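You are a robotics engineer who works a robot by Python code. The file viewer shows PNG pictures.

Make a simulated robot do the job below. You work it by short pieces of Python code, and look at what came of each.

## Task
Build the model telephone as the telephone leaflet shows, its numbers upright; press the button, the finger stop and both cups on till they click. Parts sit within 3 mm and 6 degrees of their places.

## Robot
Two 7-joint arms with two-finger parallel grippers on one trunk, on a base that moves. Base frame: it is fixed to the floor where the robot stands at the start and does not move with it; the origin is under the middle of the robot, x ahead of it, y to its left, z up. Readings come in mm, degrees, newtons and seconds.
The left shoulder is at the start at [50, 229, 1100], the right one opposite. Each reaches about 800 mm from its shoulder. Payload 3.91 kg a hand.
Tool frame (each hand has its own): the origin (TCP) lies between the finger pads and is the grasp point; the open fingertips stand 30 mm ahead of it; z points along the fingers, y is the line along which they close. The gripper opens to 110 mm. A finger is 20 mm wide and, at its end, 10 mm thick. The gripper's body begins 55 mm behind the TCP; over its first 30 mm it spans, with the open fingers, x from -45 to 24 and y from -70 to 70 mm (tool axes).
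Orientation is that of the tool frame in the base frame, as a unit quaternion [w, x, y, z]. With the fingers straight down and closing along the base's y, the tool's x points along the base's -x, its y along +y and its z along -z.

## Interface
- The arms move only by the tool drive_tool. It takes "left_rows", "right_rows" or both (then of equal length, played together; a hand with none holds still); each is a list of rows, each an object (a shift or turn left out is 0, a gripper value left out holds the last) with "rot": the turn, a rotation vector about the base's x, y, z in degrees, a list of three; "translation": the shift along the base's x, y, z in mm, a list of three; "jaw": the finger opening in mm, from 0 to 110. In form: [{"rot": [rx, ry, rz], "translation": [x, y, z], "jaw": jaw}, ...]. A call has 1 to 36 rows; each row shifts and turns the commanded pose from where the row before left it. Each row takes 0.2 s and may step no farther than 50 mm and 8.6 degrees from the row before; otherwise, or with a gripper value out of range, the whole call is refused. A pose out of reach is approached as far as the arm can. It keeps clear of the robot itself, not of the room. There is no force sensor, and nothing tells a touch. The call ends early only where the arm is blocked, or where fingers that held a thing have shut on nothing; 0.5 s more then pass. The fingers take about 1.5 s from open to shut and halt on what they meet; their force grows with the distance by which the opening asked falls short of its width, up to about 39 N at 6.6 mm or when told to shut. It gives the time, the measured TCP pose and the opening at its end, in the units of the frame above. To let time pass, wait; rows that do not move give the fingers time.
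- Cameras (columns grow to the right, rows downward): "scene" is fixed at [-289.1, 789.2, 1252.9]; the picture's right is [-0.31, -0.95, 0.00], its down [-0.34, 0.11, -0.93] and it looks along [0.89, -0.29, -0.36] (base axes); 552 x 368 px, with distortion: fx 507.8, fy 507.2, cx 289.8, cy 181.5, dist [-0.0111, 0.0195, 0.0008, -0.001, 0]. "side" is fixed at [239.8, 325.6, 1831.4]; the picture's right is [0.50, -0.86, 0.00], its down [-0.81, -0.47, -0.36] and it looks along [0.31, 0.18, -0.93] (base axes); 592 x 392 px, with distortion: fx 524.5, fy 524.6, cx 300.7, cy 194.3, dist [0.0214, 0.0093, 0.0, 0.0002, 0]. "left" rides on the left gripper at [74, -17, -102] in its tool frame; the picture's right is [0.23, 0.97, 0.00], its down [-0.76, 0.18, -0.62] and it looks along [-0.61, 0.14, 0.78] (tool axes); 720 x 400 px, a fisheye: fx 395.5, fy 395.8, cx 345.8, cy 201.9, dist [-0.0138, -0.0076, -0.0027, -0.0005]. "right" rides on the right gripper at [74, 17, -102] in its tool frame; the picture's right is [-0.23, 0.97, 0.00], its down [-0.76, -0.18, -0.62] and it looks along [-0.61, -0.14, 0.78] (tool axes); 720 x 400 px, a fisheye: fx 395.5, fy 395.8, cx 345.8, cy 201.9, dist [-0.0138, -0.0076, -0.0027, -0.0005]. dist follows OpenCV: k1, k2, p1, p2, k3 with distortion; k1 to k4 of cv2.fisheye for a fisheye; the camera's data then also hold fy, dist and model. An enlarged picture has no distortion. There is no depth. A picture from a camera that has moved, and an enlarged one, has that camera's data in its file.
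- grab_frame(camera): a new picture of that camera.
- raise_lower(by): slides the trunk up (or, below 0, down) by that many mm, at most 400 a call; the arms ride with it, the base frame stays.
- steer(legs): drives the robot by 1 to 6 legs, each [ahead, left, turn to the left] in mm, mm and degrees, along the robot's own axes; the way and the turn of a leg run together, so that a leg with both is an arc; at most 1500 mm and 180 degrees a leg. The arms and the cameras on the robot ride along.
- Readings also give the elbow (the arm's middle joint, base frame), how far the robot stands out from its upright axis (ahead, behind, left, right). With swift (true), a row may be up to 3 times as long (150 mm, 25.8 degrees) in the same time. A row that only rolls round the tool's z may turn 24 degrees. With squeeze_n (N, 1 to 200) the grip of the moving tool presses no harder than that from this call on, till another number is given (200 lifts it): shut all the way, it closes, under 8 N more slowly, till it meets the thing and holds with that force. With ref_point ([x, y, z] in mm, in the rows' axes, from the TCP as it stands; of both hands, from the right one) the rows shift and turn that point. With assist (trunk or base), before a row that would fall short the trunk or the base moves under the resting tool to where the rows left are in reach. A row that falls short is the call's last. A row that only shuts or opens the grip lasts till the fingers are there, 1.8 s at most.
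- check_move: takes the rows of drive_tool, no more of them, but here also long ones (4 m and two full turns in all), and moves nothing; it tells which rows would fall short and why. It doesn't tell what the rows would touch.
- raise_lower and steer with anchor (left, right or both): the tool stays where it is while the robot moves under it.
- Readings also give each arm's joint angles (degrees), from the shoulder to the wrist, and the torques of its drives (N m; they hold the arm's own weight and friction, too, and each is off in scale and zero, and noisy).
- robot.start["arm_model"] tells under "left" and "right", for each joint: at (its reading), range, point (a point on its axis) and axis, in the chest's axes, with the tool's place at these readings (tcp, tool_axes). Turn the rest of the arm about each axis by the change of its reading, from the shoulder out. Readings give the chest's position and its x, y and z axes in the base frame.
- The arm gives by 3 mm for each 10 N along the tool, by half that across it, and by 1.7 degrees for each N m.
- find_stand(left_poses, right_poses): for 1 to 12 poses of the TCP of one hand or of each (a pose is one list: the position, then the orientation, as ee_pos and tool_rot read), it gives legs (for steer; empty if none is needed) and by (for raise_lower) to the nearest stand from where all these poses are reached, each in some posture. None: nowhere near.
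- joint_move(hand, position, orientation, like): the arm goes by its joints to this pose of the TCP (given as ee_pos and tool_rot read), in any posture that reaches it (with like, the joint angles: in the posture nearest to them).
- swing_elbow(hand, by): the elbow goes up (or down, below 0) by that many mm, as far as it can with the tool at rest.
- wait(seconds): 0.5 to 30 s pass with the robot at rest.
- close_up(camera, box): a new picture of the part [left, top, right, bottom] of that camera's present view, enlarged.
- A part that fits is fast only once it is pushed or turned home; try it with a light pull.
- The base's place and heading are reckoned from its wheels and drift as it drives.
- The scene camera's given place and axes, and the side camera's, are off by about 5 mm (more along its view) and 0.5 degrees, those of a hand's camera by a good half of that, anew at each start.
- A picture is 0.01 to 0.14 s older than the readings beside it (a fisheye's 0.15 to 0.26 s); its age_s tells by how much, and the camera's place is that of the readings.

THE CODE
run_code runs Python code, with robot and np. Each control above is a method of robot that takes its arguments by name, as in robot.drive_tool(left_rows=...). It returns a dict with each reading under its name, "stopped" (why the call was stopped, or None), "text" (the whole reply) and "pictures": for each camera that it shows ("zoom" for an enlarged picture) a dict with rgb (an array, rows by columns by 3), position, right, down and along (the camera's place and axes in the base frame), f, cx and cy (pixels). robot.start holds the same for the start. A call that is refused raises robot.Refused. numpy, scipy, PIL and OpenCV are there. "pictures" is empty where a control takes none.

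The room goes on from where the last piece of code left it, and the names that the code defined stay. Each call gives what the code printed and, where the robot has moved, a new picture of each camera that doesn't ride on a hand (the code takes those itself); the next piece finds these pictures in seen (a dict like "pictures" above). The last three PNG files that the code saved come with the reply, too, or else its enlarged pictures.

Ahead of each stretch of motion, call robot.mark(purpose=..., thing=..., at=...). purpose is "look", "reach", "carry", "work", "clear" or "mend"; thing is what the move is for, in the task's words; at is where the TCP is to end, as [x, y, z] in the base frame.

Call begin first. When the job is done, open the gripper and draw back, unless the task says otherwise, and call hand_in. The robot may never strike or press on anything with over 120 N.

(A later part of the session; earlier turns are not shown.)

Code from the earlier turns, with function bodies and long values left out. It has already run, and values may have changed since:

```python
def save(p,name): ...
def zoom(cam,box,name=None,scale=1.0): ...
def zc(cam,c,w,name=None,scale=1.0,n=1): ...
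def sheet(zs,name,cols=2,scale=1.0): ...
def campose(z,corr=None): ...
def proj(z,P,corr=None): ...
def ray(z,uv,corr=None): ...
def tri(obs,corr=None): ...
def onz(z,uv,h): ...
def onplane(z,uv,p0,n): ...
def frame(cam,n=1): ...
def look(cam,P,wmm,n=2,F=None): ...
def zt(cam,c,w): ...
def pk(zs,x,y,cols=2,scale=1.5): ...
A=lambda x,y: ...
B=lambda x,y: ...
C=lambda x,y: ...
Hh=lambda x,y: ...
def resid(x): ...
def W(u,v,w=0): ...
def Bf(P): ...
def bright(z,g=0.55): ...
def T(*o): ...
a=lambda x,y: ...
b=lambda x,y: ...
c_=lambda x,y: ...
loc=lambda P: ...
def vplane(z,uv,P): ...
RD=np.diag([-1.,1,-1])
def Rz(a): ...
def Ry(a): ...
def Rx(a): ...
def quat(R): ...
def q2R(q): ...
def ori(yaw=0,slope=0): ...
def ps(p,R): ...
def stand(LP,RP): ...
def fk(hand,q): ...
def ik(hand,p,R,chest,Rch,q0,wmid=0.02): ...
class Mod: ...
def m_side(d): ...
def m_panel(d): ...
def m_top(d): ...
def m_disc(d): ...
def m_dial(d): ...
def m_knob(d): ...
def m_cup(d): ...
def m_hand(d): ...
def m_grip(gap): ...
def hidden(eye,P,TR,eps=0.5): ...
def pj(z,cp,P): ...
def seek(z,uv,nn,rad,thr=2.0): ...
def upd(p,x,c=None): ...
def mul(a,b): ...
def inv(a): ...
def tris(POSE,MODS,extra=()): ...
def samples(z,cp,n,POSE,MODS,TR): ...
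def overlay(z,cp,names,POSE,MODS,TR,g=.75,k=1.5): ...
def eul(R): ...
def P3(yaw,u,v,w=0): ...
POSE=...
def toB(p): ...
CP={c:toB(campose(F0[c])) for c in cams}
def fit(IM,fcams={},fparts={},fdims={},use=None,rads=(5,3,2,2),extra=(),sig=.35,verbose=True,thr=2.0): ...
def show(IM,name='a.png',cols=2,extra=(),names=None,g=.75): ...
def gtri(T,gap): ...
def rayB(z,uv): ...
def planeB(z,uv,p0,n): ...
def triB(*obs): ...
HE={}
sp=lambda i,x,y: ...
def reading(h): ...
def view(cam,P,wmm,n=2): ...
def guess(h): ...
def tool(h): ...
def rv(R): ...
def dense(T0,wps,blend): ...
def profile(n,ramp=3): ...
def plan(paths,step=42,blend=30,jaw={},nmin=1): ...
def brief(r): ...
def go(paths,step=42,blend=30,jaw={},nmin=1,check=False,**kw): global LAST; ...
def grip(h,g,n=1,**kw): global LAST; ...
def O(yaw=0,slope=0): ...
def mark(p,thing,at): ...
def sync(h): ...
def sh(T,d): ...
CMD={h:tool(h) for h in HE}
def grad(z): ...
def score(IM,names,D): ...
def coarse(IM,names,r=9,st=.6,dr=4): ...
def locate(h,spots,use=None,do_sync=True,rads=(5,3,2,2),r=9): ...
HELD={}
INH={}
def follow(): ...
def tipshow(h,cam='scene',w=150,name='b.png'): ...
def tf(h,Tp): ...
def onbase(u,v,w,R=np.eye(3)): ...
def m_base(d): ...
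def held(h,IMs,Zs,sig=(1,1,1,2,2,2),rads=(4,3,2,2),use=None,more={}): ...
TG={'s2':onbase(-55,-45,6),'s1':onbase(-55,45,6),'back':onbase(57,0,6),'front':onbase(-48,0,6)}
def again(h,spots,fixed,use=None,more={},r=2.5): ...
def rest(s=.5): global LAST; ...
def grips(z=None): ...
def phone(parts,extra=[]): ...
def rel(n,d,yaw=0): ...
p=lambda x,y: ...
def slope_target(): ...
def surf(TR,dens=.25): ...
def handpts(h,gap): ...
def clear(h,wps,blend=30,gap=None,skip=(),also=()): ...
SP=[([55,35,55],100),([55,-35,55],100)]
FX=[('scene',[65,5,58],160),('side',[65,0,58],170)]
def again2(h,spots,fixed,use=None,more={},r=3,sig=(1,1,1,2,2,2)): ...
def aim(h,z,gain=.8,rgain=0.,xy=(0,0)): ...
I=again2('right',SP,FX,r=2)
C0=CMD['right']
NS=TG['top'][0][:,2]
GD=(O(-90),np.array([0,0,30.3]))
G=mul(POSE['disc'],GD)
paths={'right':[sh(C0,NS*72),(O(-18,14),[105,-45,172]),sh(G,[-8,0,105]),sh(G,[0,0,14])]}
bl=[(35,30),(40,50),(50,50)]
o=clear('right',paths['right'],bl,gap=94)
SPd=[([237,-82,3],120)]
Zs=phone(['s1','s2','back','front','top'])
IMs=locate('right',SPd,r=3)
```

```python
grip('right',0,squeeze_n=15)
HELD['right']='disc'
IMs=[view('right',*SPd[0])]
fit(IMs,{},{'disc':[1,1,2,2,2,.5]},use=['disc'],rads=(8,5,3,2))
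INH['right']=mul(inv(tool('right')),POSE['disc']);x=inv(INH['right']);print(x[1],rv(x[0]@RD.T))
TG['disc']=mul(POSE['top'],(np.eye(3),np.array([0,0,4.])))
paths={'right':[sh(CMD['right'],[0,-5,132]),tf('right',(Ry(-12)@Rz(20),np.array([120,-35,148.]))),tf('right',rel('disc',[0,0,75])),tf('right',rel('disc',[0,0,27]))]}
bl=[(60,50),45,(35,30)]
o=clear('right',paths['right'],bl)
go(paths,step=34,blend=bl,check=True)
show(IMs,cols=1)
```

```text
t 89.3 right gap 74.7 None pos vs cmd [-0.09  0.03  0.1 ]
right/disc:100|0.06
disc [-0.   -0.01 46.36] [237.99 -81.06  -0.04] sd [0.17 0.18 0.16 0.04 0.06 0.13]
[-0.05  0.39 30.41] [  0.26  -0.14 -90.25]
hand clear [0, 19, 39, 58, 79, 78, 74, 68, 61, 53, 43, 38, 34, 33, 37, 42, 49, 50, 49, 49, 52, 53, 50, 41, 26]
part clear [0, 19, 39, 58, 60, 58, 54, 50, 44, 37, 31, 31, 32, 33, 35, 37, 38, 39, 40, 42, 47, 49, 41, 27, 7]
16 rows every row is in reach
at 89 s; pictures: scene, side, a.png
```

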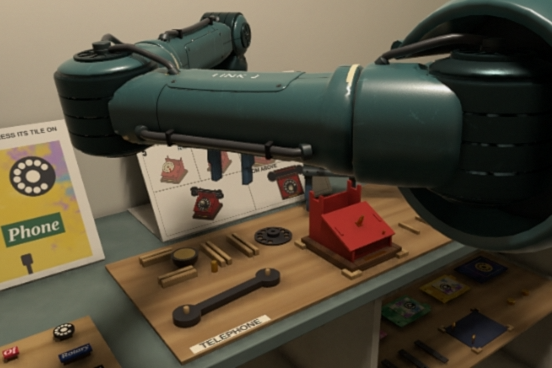

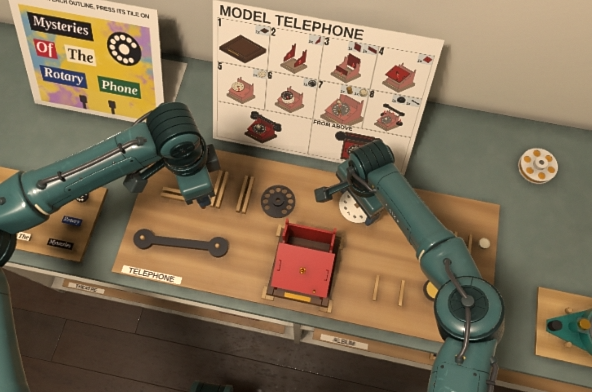

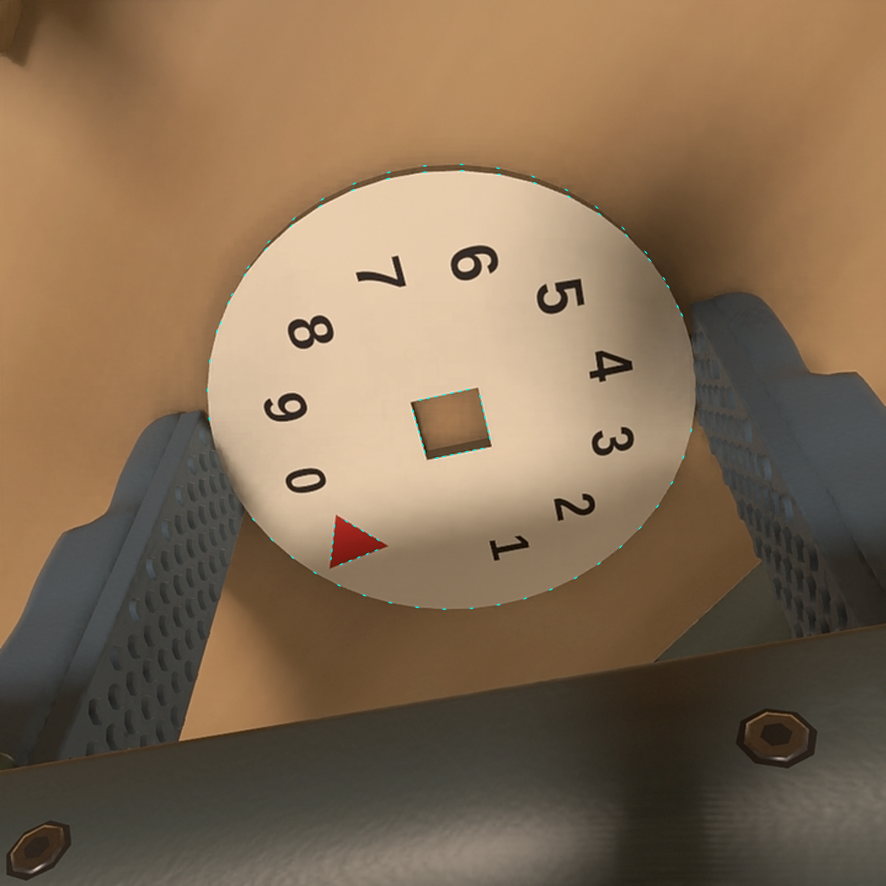

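```python
mark('carry','number disc',tf('right',TG['disc'])[1])
go(paths,step=34,blend=bl)
rest()
SP=[([62,0,75],120),([70,25,55],170)];FX=[('scene',[62,0,72],140),('side',[85,0,75],170)]
I=again2('right',SP,FX,r=4)
show(I)
```

```text
16 rows t 93.0 stopped None chest z 1160.7
  left [151.15 200.62 190.08] vs cmd [1.15 0.62 0.08] [ 0.07  0.82 -0.27] gap 41.8 q [ 88.  36. -83.  89.  89. -97.  -5.] tq [13.96, 0.24, 5.61, 0.18, 0.03, -0.03, 0.04] elb [-44. 423. 350.]
  right [ 44.94   0.79 109.07] vs cmd [-0.06  0.39 -0.55] [-0.1   0.01 -0.12] gap 74.7 q [ 104.   16. -118.  119. -116.   70.   21.] tq [11.09, 0.8, 5.2, -0.17, -0.38, 0.1, -0.11] elb [ -13. -271.  418.]
["right joints allow a turn about the tool's z of: [190.0, -210.0]"]
coarse [ 0.26 -1.44 -0.95] 4.02 0.96
coarse [ 0.55 -0.63 -0.05] 2.88 1.67
right/base:143|0.27 right/s1:61|0.21 right/s2:7|0.32 right/top:128|0.18 right/disc:195|0.09 right/back:30|0.05 scene/base:2|0.24 scene/s1:25|0.28 scene/s2:19|0.51 scene/back:22|0.27 scene/front:6|0.46 scene/top:68|0.11 scene/disc:85|0.14 side/base:106|0.50 side/s1:39|0.21 side/s2:61|0.24 side/back:27|0.84 side/top:32|0.21
disc [ -0.16 -25.01  -0.05] [57.68 -0.81 81.48] sd [0.07 0.09 0.11 0.05 0.04 0.04]
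right moved [-0.02  0.01 -0.02  0.06  0.06 -0.01] sd [0.04 0.04 0.03 0.12 0.12 0.07]
right tool [ 44.77  -0.29 109.02] minus cmd [-0.24 -0.69 -0.6 ] [-0.11  0.07 -0.01] minus reading [-0.13  3.77 -1.07] [-0.01  0.07  0.11]
tool in part [-0.06  0.42 30.41] [  0.29  -0.13 -90.28]
part in target [-0.51 -0.79 26.56] [-0.13  0.08  0.07]
at 93 s; pictures: scene, side, a.png
```

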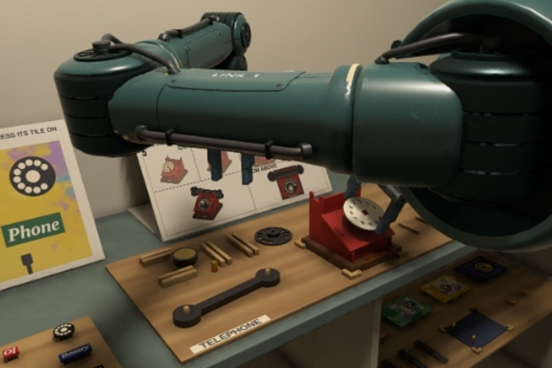

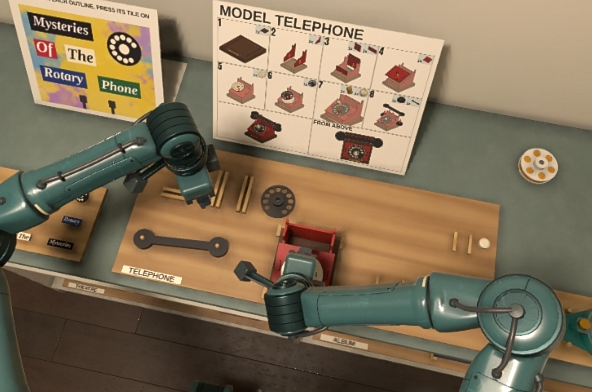

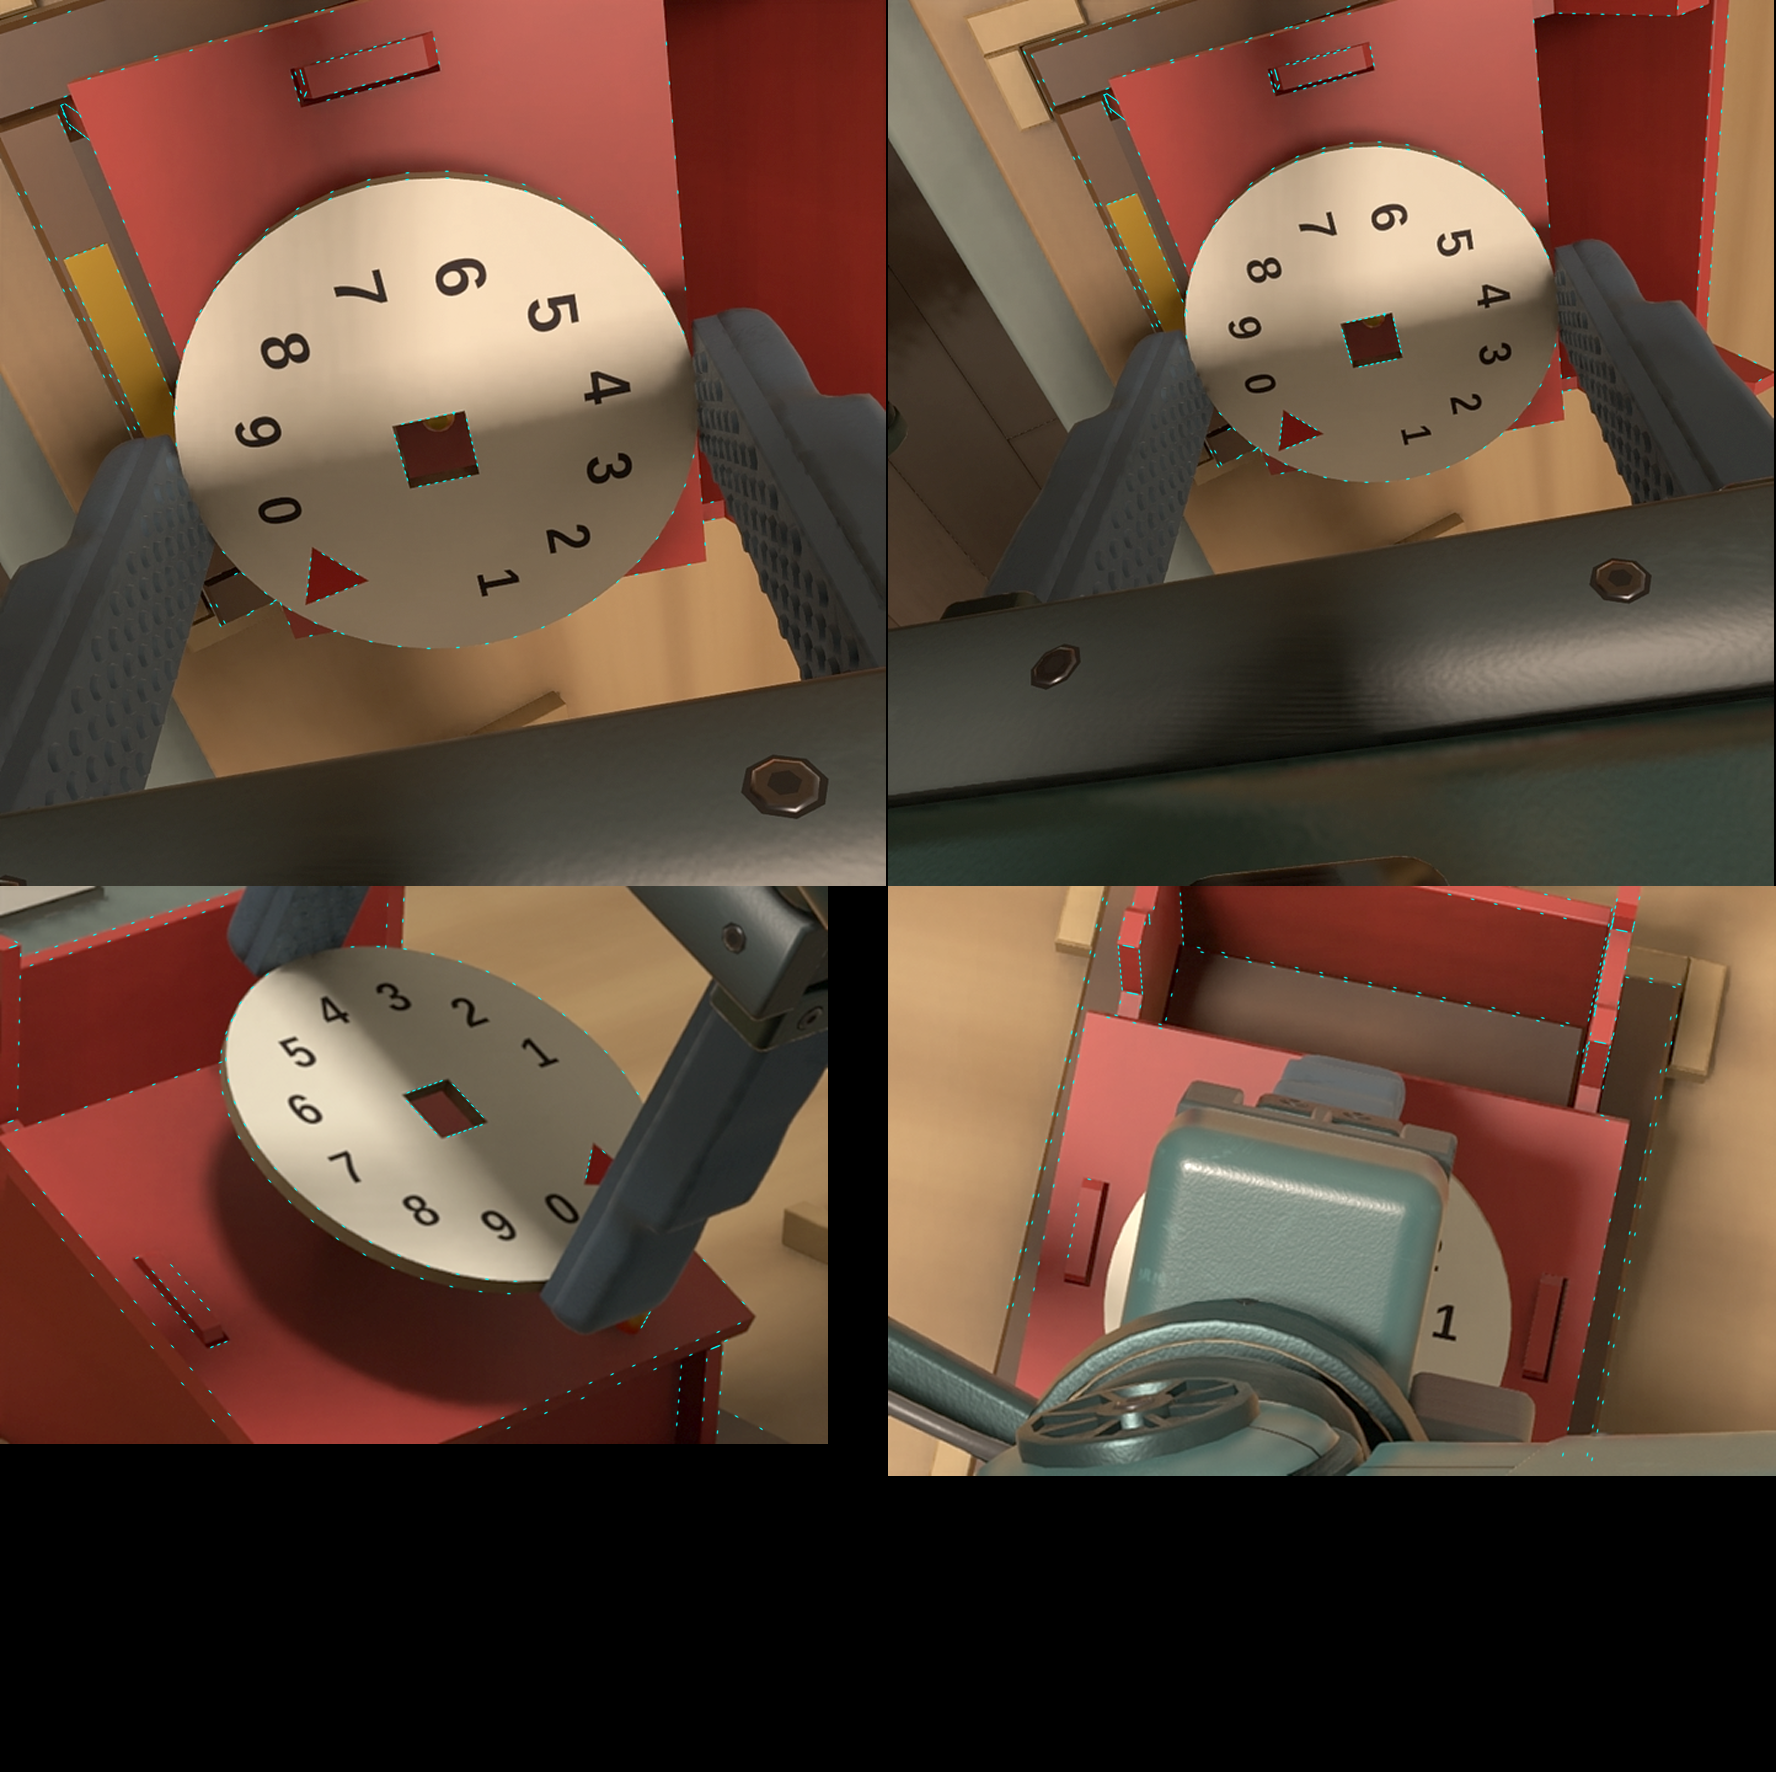

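```python
go({'right':[aim('right',21,.7),aim('right',4.2,.7)]},step=7,blend=2)
rest()
SP=[([68,0,62],120),([70,25,55],170)];FX=[('scene',[68,0,62],140),('side',[85,0,65],170)]
I=again2('right',SP,FX,r=2)
show([I[0],I[2]])
```

```text
6 rows t 95.0 stopped None chest z 1160.3
  left [151.15 200.62 190.18] vs cmd [1.15 0.62 0.18] [ 0.07  0.82 -0.27] gap 41.8 q [ 88.  36. -83.  89.  89. -97.  -5.] tq [13.88, -0.17, 5.35, 0.34, 0.03, -0.04, 0.07] elb [-41. 422. 347.]
  right [53.62 -0.   89.22] vs cmd [-0.95 -0.25  0.3 ] [-0.07  0.05 -0.06] gap 74.7 q [ 102.   14. -120.  116. -118.   67.   21.] tq [10.52, 0.3, 5.28, -0.41, -0.41, 0.23, -0.02] elb [  -6. -267.  409.]
["right joints allow a turn about the tool's z of: [200.0, -210.0]"]
coarse [-1.28 -0.44 -0.08] 3.96 1.6
coarse [-0.12 -0.18 -0.54] 2.83 1.66
right/base:160|0.28 right/s1:84|0.25 right/s2:29|0.25 right/top:231|0.26 right/disc:179|0.11 right/back:28|0.09 scene/base:15|0.40 scene/s1:37|0.21 scene/s2:32|0.24 scene/back:8|0.28 scene/front:8|0.39 scene/top:99|0.15 scene/disc:76|0.13 side/base:99|0.49 side/s1:40|0.22 side/s2:54|0.17 side/back:17|0.94 side/top:32|0.30
disc [ -0.27 -24.95  -0.12] [66.35 -0.68 61.49] sd [0.07 0.1  0.12 0.03 0.04 0.04]
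right moved [-0.01 -0.   -0.   -0.    0.01 -0.03] sd [0.03 0.03 0.02 0.09 0.07 0.05]
right tool [53.45 -0.14 89.13] minus cmd [-1.12 -0.39  0.21] [ 0.03  0.08 -0.  ] minus reading [-0.12  3.58 -1.27] [0.09 0.03 0.06]
tool in part [-0.04  0.37 30.51] [  0.39   0.01 -90.24]
part in target [-1.13 -0.64  4.77] [-0.26  0.14  0.02]
at 96 s; pictures: scene, side, a.png
```

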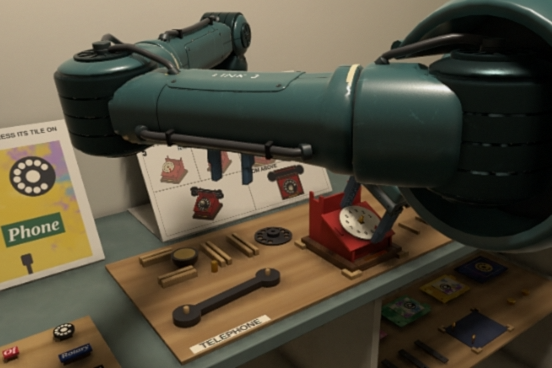

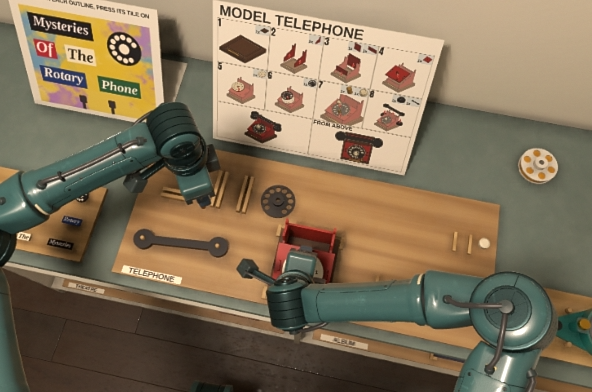

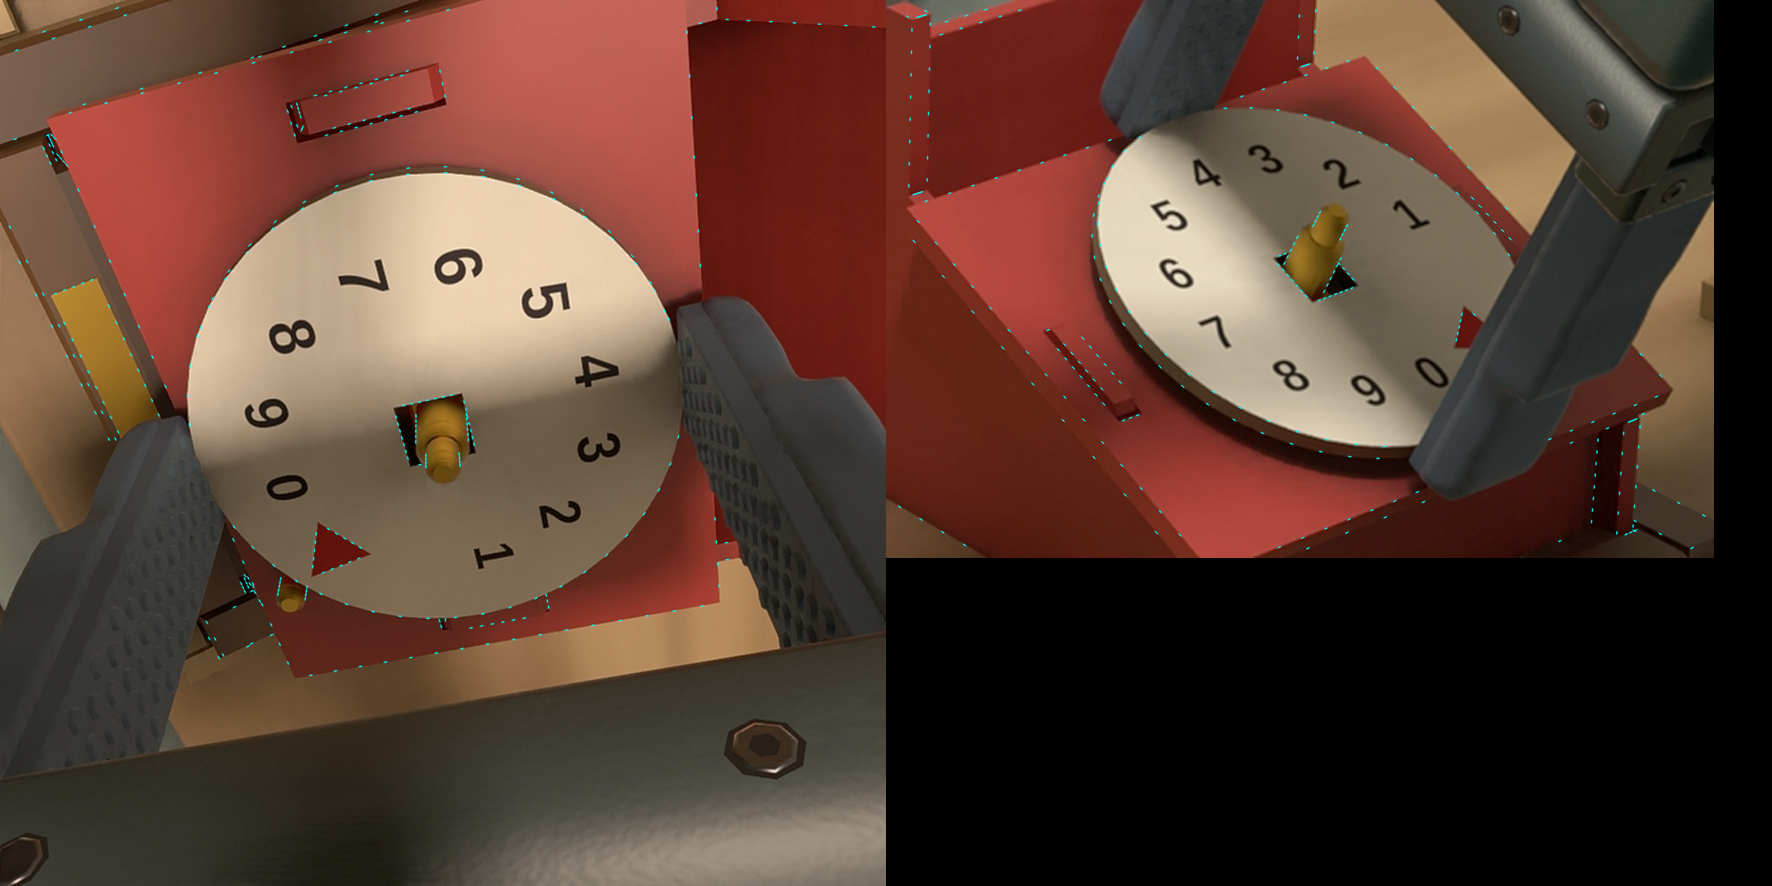

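```python
go({'right':[aim('right',3.8,.7),aim('right',0,.7)]},step=1.6,blend=.4)
rest()
I=again2('right',SP,FX,r=2,more={'top':[.3,.3,.5,1,1,.5]})
e=mul(inv(POSE['top']),POSE['disc']);print(e[1],rv(e[0]))
show([I[0],I[2]])
```

```text
6 rows t 96.8 stopped None chest z 1160.3
  left [151.15 200.62 190.08] vs cmd [1.15 0.62 0.08] [ 0.07  0.82 -0.27] gap 41.8 q [ 88.  36. -83.  89.  89. -97.  -5.] tq [14.03, -0.01, 5.65, 0.26, -0.01, -0.03, 0.06] elb [-41. 422. 347.]
  right [57.21 -0.25 83.33] vs cmd [ 1.02 -0.55 -1.82] [-0.02 -0.14 -0.11] gap 74.7 q [ 102.   14. -120.  116. -118.   67.   21.] tq [10.31, 0.97, 5.31, -0.53, -0.28, 0.09, -0.09] elb [ -10. -264.  404.]
["right joints allow a turn about the tool's z of: [200.0, -210.0]"]
coarse [ 1.69 -1.1  -0.52] 4.08 1.71
coarse [ 1.13 -1.18 -0.11] 2.64 1.45
right/base:161|0.25 right/s1:76|0.28 right/s2:33|0.27 right/top:261|0.21 right/disc:189|0.11 right/back:25|0.27 scene/base:15|0.36 scene/s1:35|0.53 scene/s2:37|0.40 scene/back:8|0.23 scene/front:8|0.35 scene/top:103|0.22 scene/disc:76|0.16 side/base:93|0.50 side/s1:39|0.75 side/s2:54|0.18 side/back:18|1.18 side/top:32|0.26
disc [ -0.19 -24.95  -0.22] [69.41 -0.05 57.8 ] sd [0.07 0.1  0.12 0.04 0.04 0.05]
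top [  0.08 -24.91  -0.2 ] [71.1   0.07 54.01] sd [0.04 0.06 0.03 0.03 0.02 0.04]
right moved [ 0.01  0.04 -0.03  0.17  0.05  0.  ] sd [0.03 0.04 0.03 0.13 0.08 0.05]
right tool [56.5   0.46 85.48] minus cmd [0.32 0.15 0.33] [ 0.12  0.02 -0.05] minus reading [-0.7   4.34  0.88] [ 0.28 -0.04  0.03]
tool in part [-0.03  0.36 30.54] [  0.42   0.07 -90.24]
part in target [ 0.08 -0.01  0.13] [-0.23  0.14 -0.07]
[ 0.07 -0.12  4.15] [-0.28 -0.04 -0.02]
at 97 s; pictures: scene, side, a.png
```

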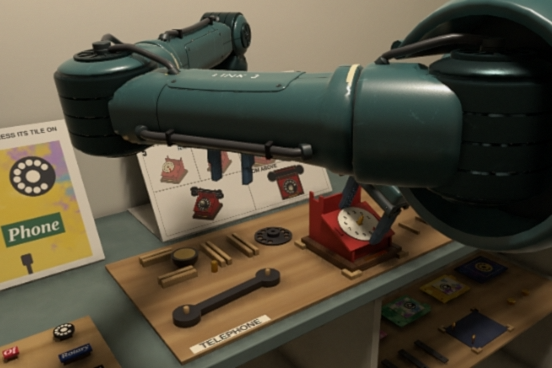

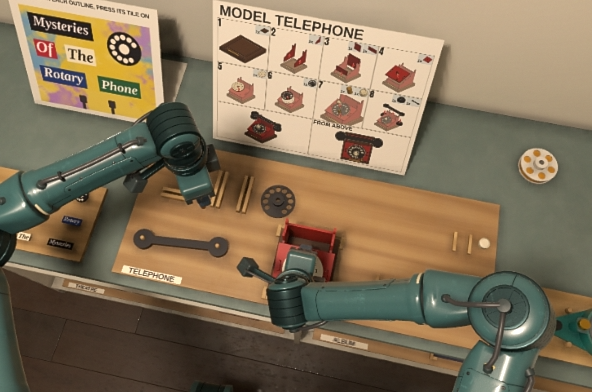

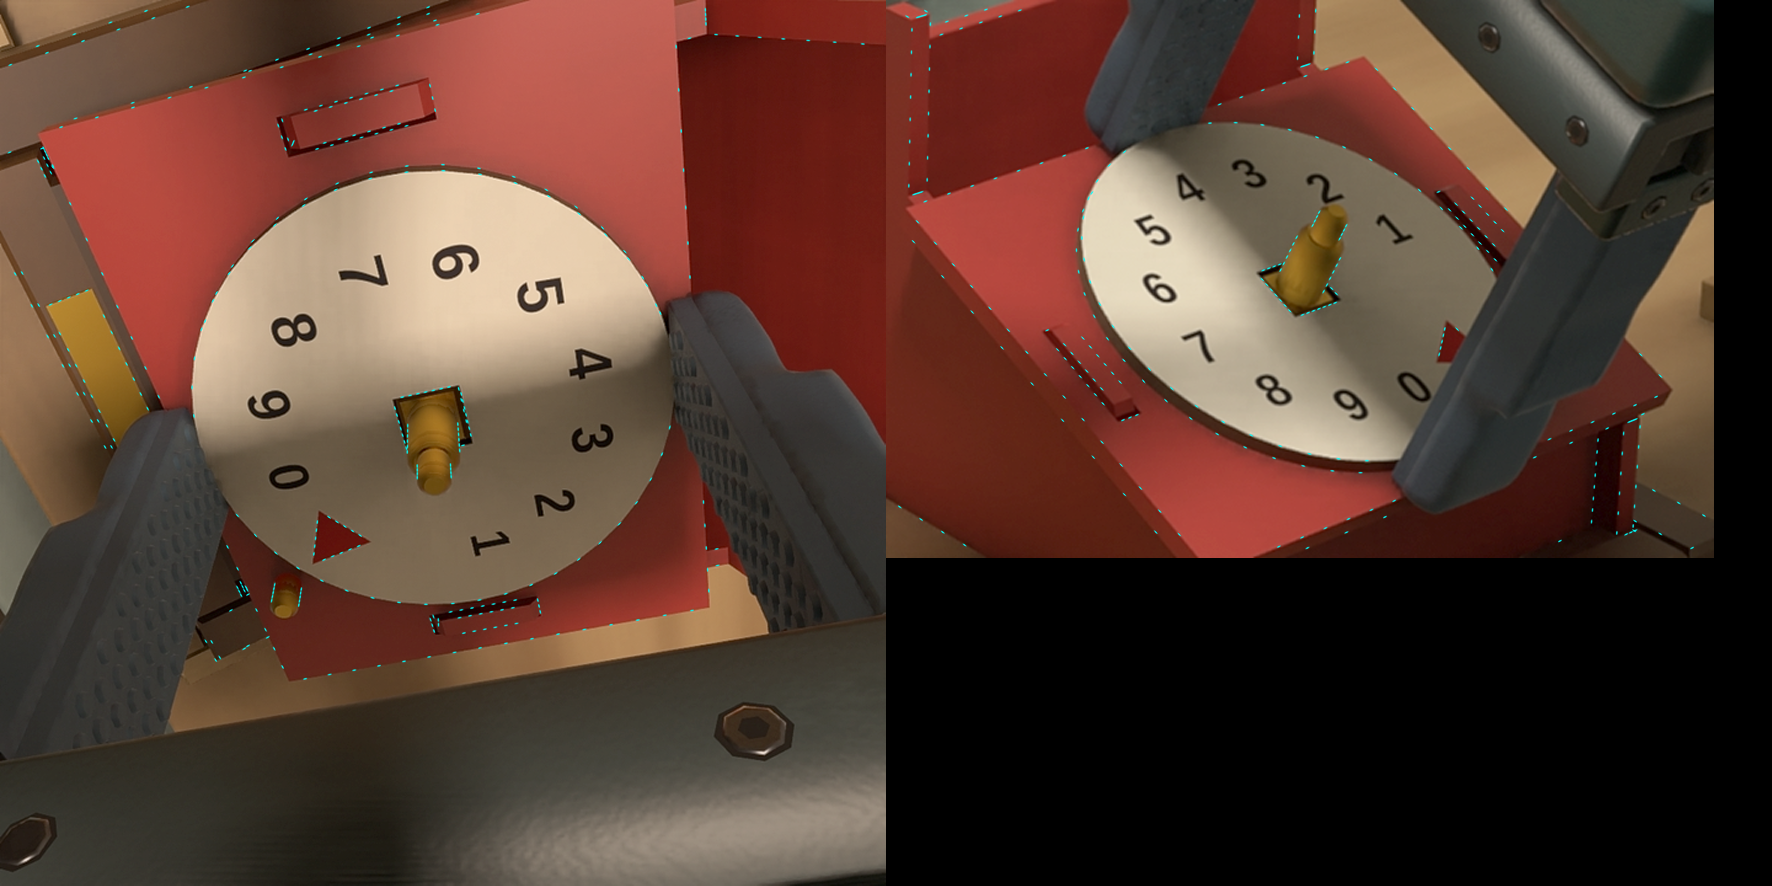

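```python
C0=CMD['right']
mark('clear','number disc',C0[1]+NS*50)
grip('right',86); HELD.pop('right')
GL=(O(-20),POSE['dial'][1]+[0,0,35.])
GR=(O(-90),POSE['button'][1]+[0,0,31.5])
paths={'right':[sh(C0,NS*62),(O(-90,15),[70,-140,150]),sh(GR,[0,0,80]),sh(GR,[0,0,40])],'left':[sh(GL,[5,15,110]),sh(GL,[0,0,18])]}
bl={'right':[(35,50),80,(70,30)],'left':[50]}
o=clear('right',paths['right'],bl['right']);o2=clear('left',paths['left'],bl['left'])
assert o[3:,0].min()>11 and o2[:,0].min()>10
mark('reach','dial',GL[1])
go(paths,step=42,blend=bl,jaw={'right':[(.35,38)],'left':[(0,40)]})
rest(); CP['left']=mul(CMD['left'],HE['left'])
SPd=[([212,81,8],110),([205,70,8],180)]
IMs=locate('left',SPd,r=5)
print('to grasp',GL[1]-CMD['left'][1])
Zs=phone(['s1','s2','top','disc'])
show(IMs+[Zs[0],Zs[2]])
```

```text
t 97.9 right gap 85.7 None pos vs cmd [-0.03 -0.09  0.1 ]
hand clear [1, 18, 34, 35, 33, 32, 30, 35, 48, 63, 81, 97, 102, 91, 82, 76, 74, 72, 70, 69, 74, 71, 65, 58, 41]
hand clear [139, 131, 124, 117, 109, 102, 95, 89, 83, 78, 73, 70, 67, 62, 58, 55, 53, 52, 49, 47, 46, 45, 37, 25, 14]
14 rows t 101.3 stopped None chest z 1160.2
  left [212.72  81.9   53.48] vs cmd [0.12 0.58 0.48] [-0.24  0.69 -0.6 ] gap 38.9 q [ 77.   9. -88.  55.  80. -83.  26.] tq [15.97, -1.24, 4.33, 0.97, 0.0, -0.02, 0.07] elb [ -2. 285. 288.]
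  right [ 208.34 -342.08   72.38] vs cmd [-0.63  0.17  0.88] [-0.35 -0.11  0.31] gap 37.8 q [  95.   42. -120.   62.  -74.   69.  -75.] tq [13.59, -0.17, 4.86, -1.91, -0.03, 0.0, -0.03] elb [ -69. -401.  363.]
["left joints allow a turn about the tool's z of: [200.0, -150.0]", "right joints allow a turn about the tool's z of: [250.0, -90.0]"]
coarse [ 0.73 -1.49  0.45] 2.25 0.39
left/base:25|0.55 left/dial:355|0.16 left/s1:17|0.10
left moved [-0.22  0.59 -0.23  1.46  0.78  1.15] sd [0.11 0.04 0.04 0.09 0.34 0.12]
left tool [212.23  82.89  52.98] minus cmd [-0.37  1.58 -0.02] [-0.22  0.59 -0.23] minus reading [-0.46  5.43 -0.71] [ 0.03 -0.11  0.37]
to grasp [  0.37  -1.58 -17.98]
scene/base:187|0.50 scene/s1:120|0.16 scene/s2:66|0.20 scene/top:280|0.17 scene/disc:212|0.27 side/base:250|0.28 side/s1:103|0.21 side/s2:127|0.24 side/top:194|0.35 side/disc:157|0.41
base [ 0.    0.   -0.09] [86.95  0.71  0.  ] sd [0.02 0.02 0.02]
s1 [ 0.01  0.1  -0.21] [32.5  45.79  6.11] sd [0.08 0.05 0.05 0.04 0.04 0.05]
s2 [-0.11  0.22 -0.14] [ 32.24 -44.45   6.2 ] sd [0.05 0.07 0.04 0.05 0.03 0.06]
top [ -0.   -25.09  -0.12] [71.1   0.12 54.01] sd [0.03 0.05 0.03 0.03 0.02 0.03]
disc [ -0.12 -25.1   -0.05] [68.98  0.06 57.55] sd [0.07 0.08 0.12 0.03 0.03 0.03]
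at 102 s; pictures: scene, side, a.png
```

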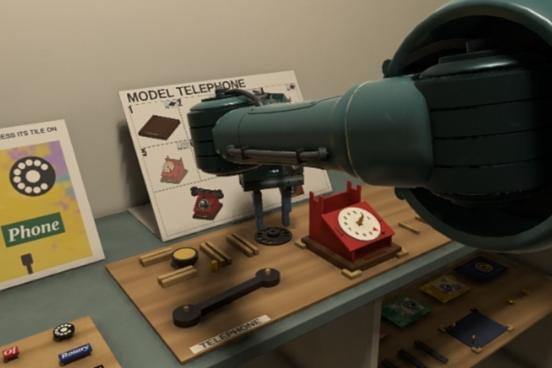

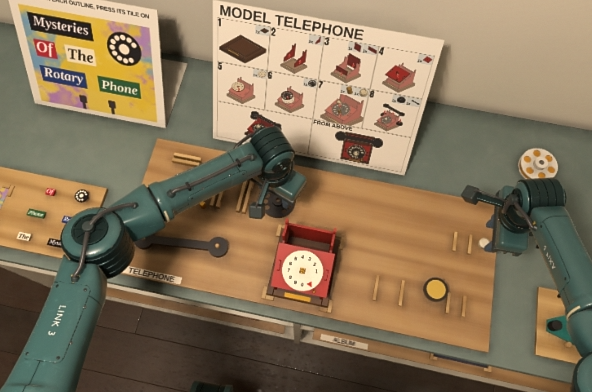

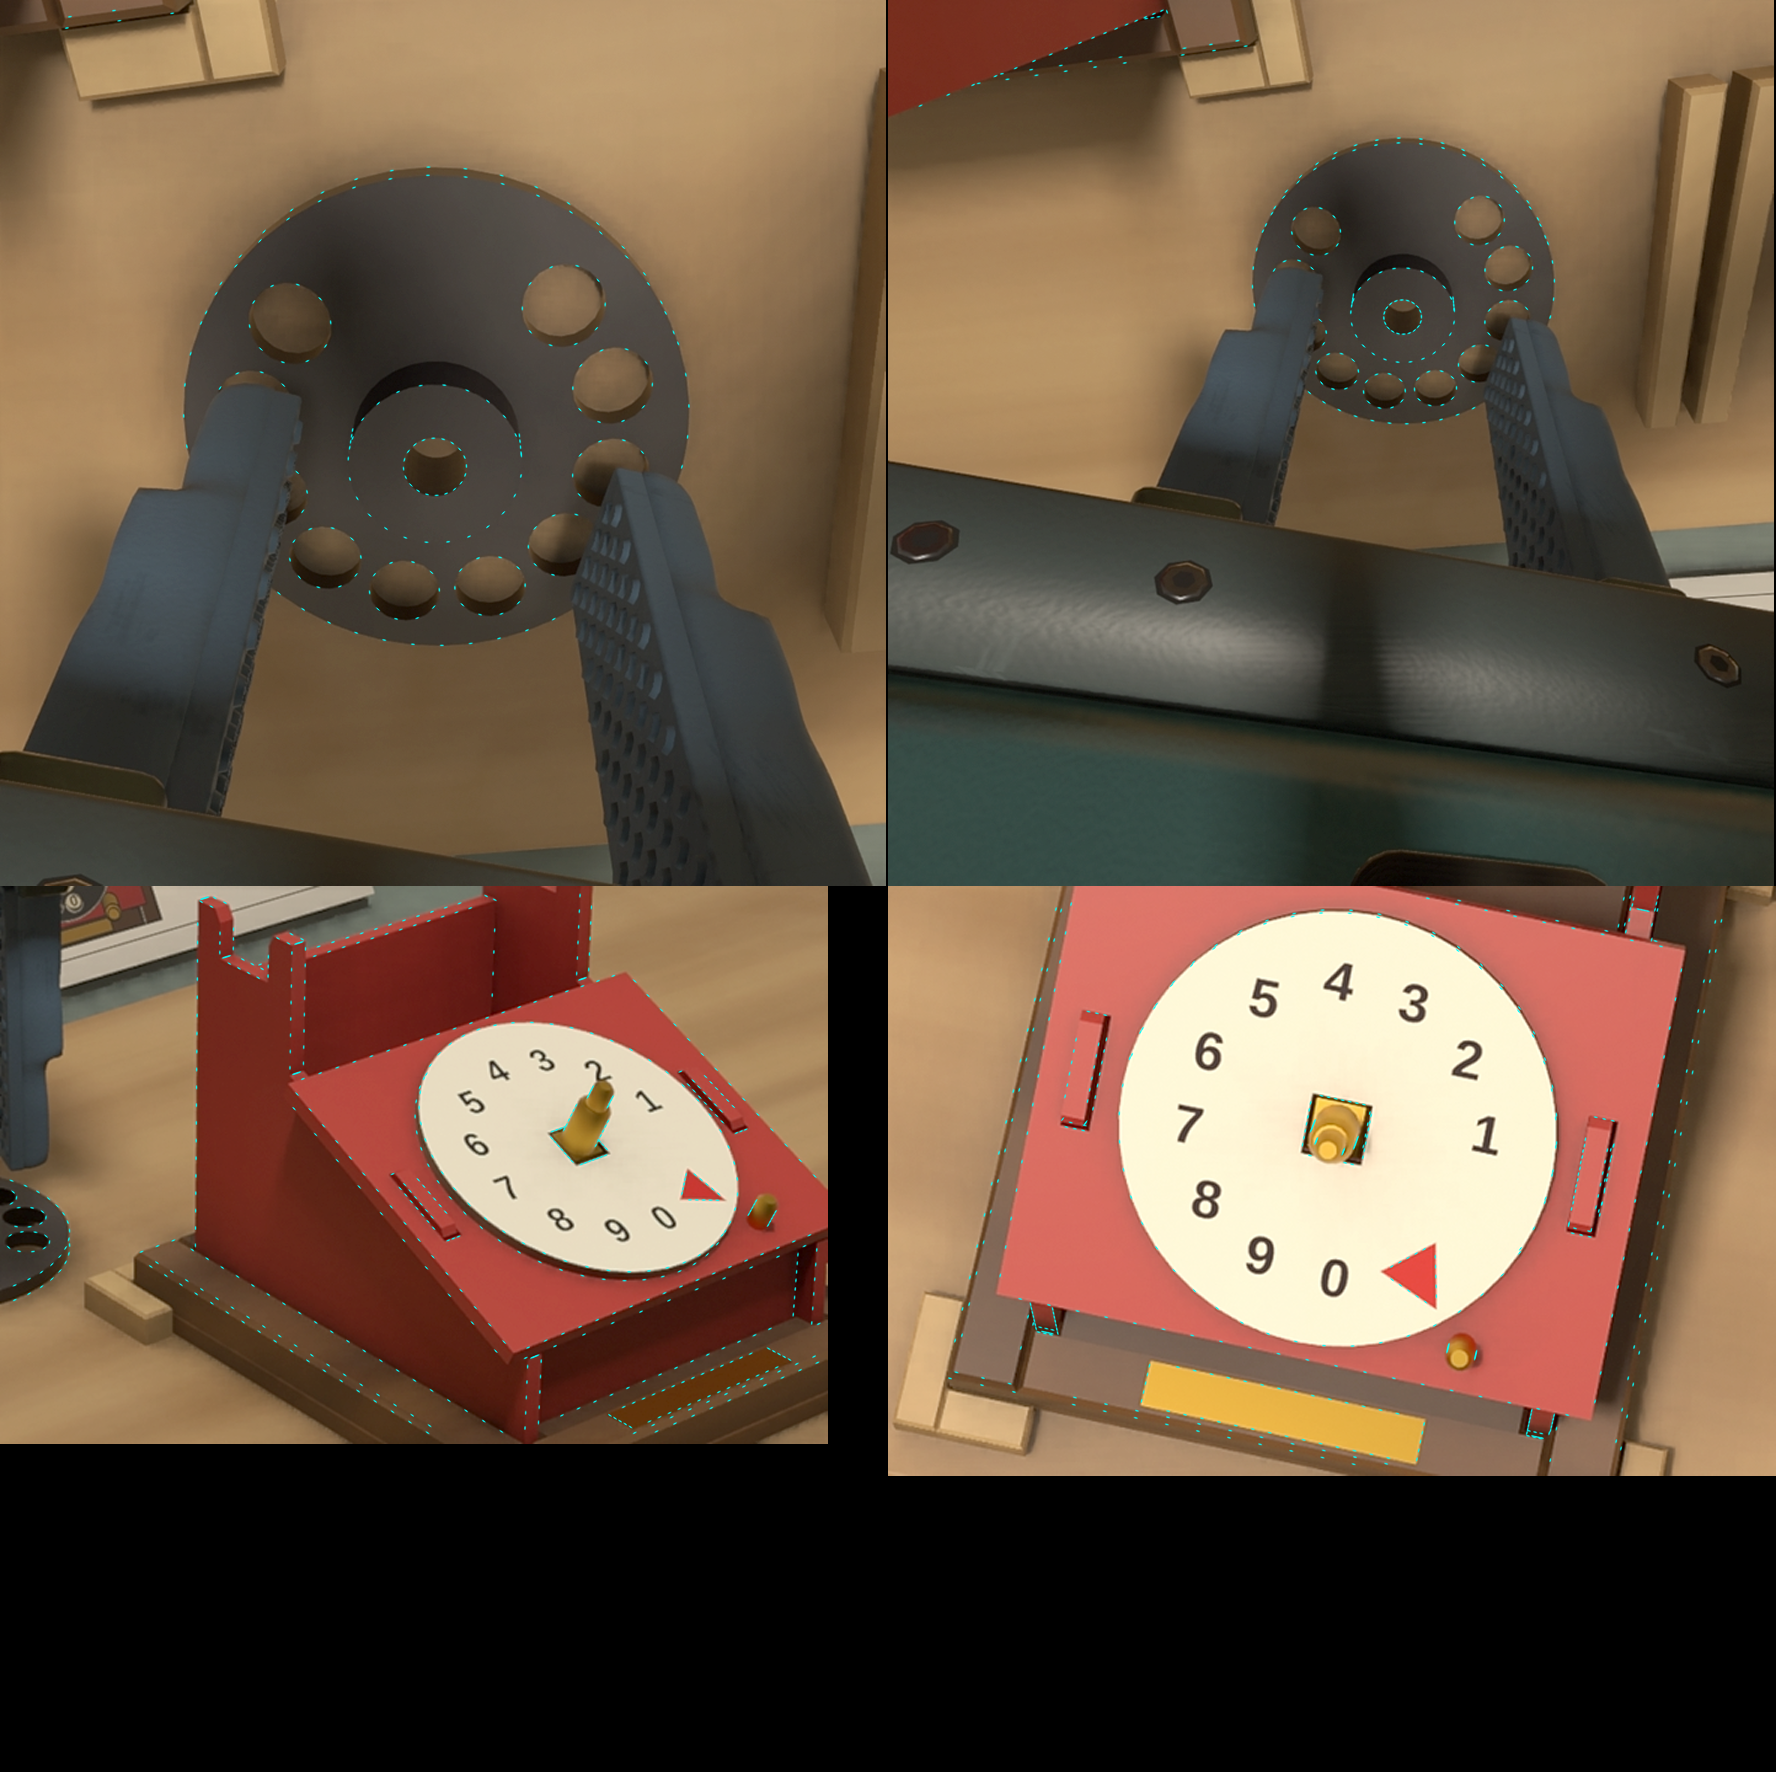

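```python
go({'left':[sh(GL,[0,.2,.4])]},step=9,jaw={'left':[(0,34)]})
grip('left',0,squeeze_n=25)
CP['left']=mul(CMD['left'],HE['left'])
IMs=locate('left',SPd,r=3,do_sync=False)
HELD['left']='dial';TG['dial']=mul(POSE['top'],(np.eye(3),np.array([0,0,7.])))
Zs=[view('scene',[212,81,8],110)]
held('left',IMs,Zs,sig=(.3,.3,2,2,2,.2))
paths={'left':[sh(CMD['left'],[0,8,62]),tf('left',(Ry(-10)@Rz(-32),np.array([125,108,108.]))),tf('left',rel('dial',[0,12,62],-3)),tf('left',rel('dial',[0,0,24]))]}
bl=[(30,50),50,(45,28)]
o=clear('left',paths['left'],bl)
go(paths,step=38,blend=bl,check=True)
show([IMs[0],Zs[0]])
```

```text
2 rows t 102.5 stopped None chest z 1160.2
  left [213.14  82.48  34.28] vs cmd [ 0.54  0.97 -1.12] [-0.11  0.04 -0.03] gap 34.1 q [ 76.   8. -89.  54.  79. -81.  27.] tq [15.74, -0.39, 4.06, 1.45, -0.05, 0.08, 0.12] elb [ -3. 281. 274.]
  right [ 208.37 -341.99   72.78] vs cmd [-0.6   0.27  1.28] [-0.35 -0.11  0.15] gap 37.8 q [  95.   42. -120.   62.  -74.   69.  -75.] tq [13.08, -0.49, 4.74, -1.82, 0.02, 0.06, -0.07] elb [ -67. -401.  365.]
["left joints allow a turn about the tool's z of: [200.0, -150.0]"]
t 103.5 left gap 22.5 None pos vs cmd [ 0.54  0.97 -1.12]
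coarse [-0.47  0.06  0.88] 2.46 0.53
left/base:24|0.54 left/dial:282|0.15 left/s1:14|0.11
left moved [-0.21 -0.08  0.22 -0.32  0.06  0.19] sd [0.12 0.05 0.05 0.09 0.3  0.12]
left/base:24|0.31 left/dial:282|0.15 left/s1:14|0.01 scene/base:1|0.40 scene/dial:155|0.12
dial [  0.07   0.06 -57.93] [212.53  81.4    0.03] sd [0.06 0.05 0.1  0.07 0.06 0.05]
left moved [ 0.06  0.04  0.04  0.02 -0.12  0.08] sd [0.13 0.05 0.09 0.1  0.33 0.13]
left tool [212.89  81.46  34.86] minus cmd [ 0.29 -0.05 -0.54] [-0.15 -0.04  0.27] minus reading [-0.71  4.41 -0.13] [-0.01  0.03  0.29]
tool in part [ 0.1   0.38 34.83] [-0.18 -0.16 38.19]
part in target [ 105.04   81.58 -115.79] [-12.56  22.93 -56.87]
hand clear [4, 22, 30, 37, 44, 38, 32, 27, 28, 31, 34, 33, 30, 25, 22, 18, 17, 22, 31, 41, 43, 41, 37, 28, 15]
part clear [0, 17, 30, 39, 36, 32, 26, 21, 19, 19, 20, 19, 16, 11, 7, 8, 12, 16, 20, 25, 33, 36, 32, 23, 7]
14 rows every row is in reach
at 104 s; pictures: scene, side, a.png
```

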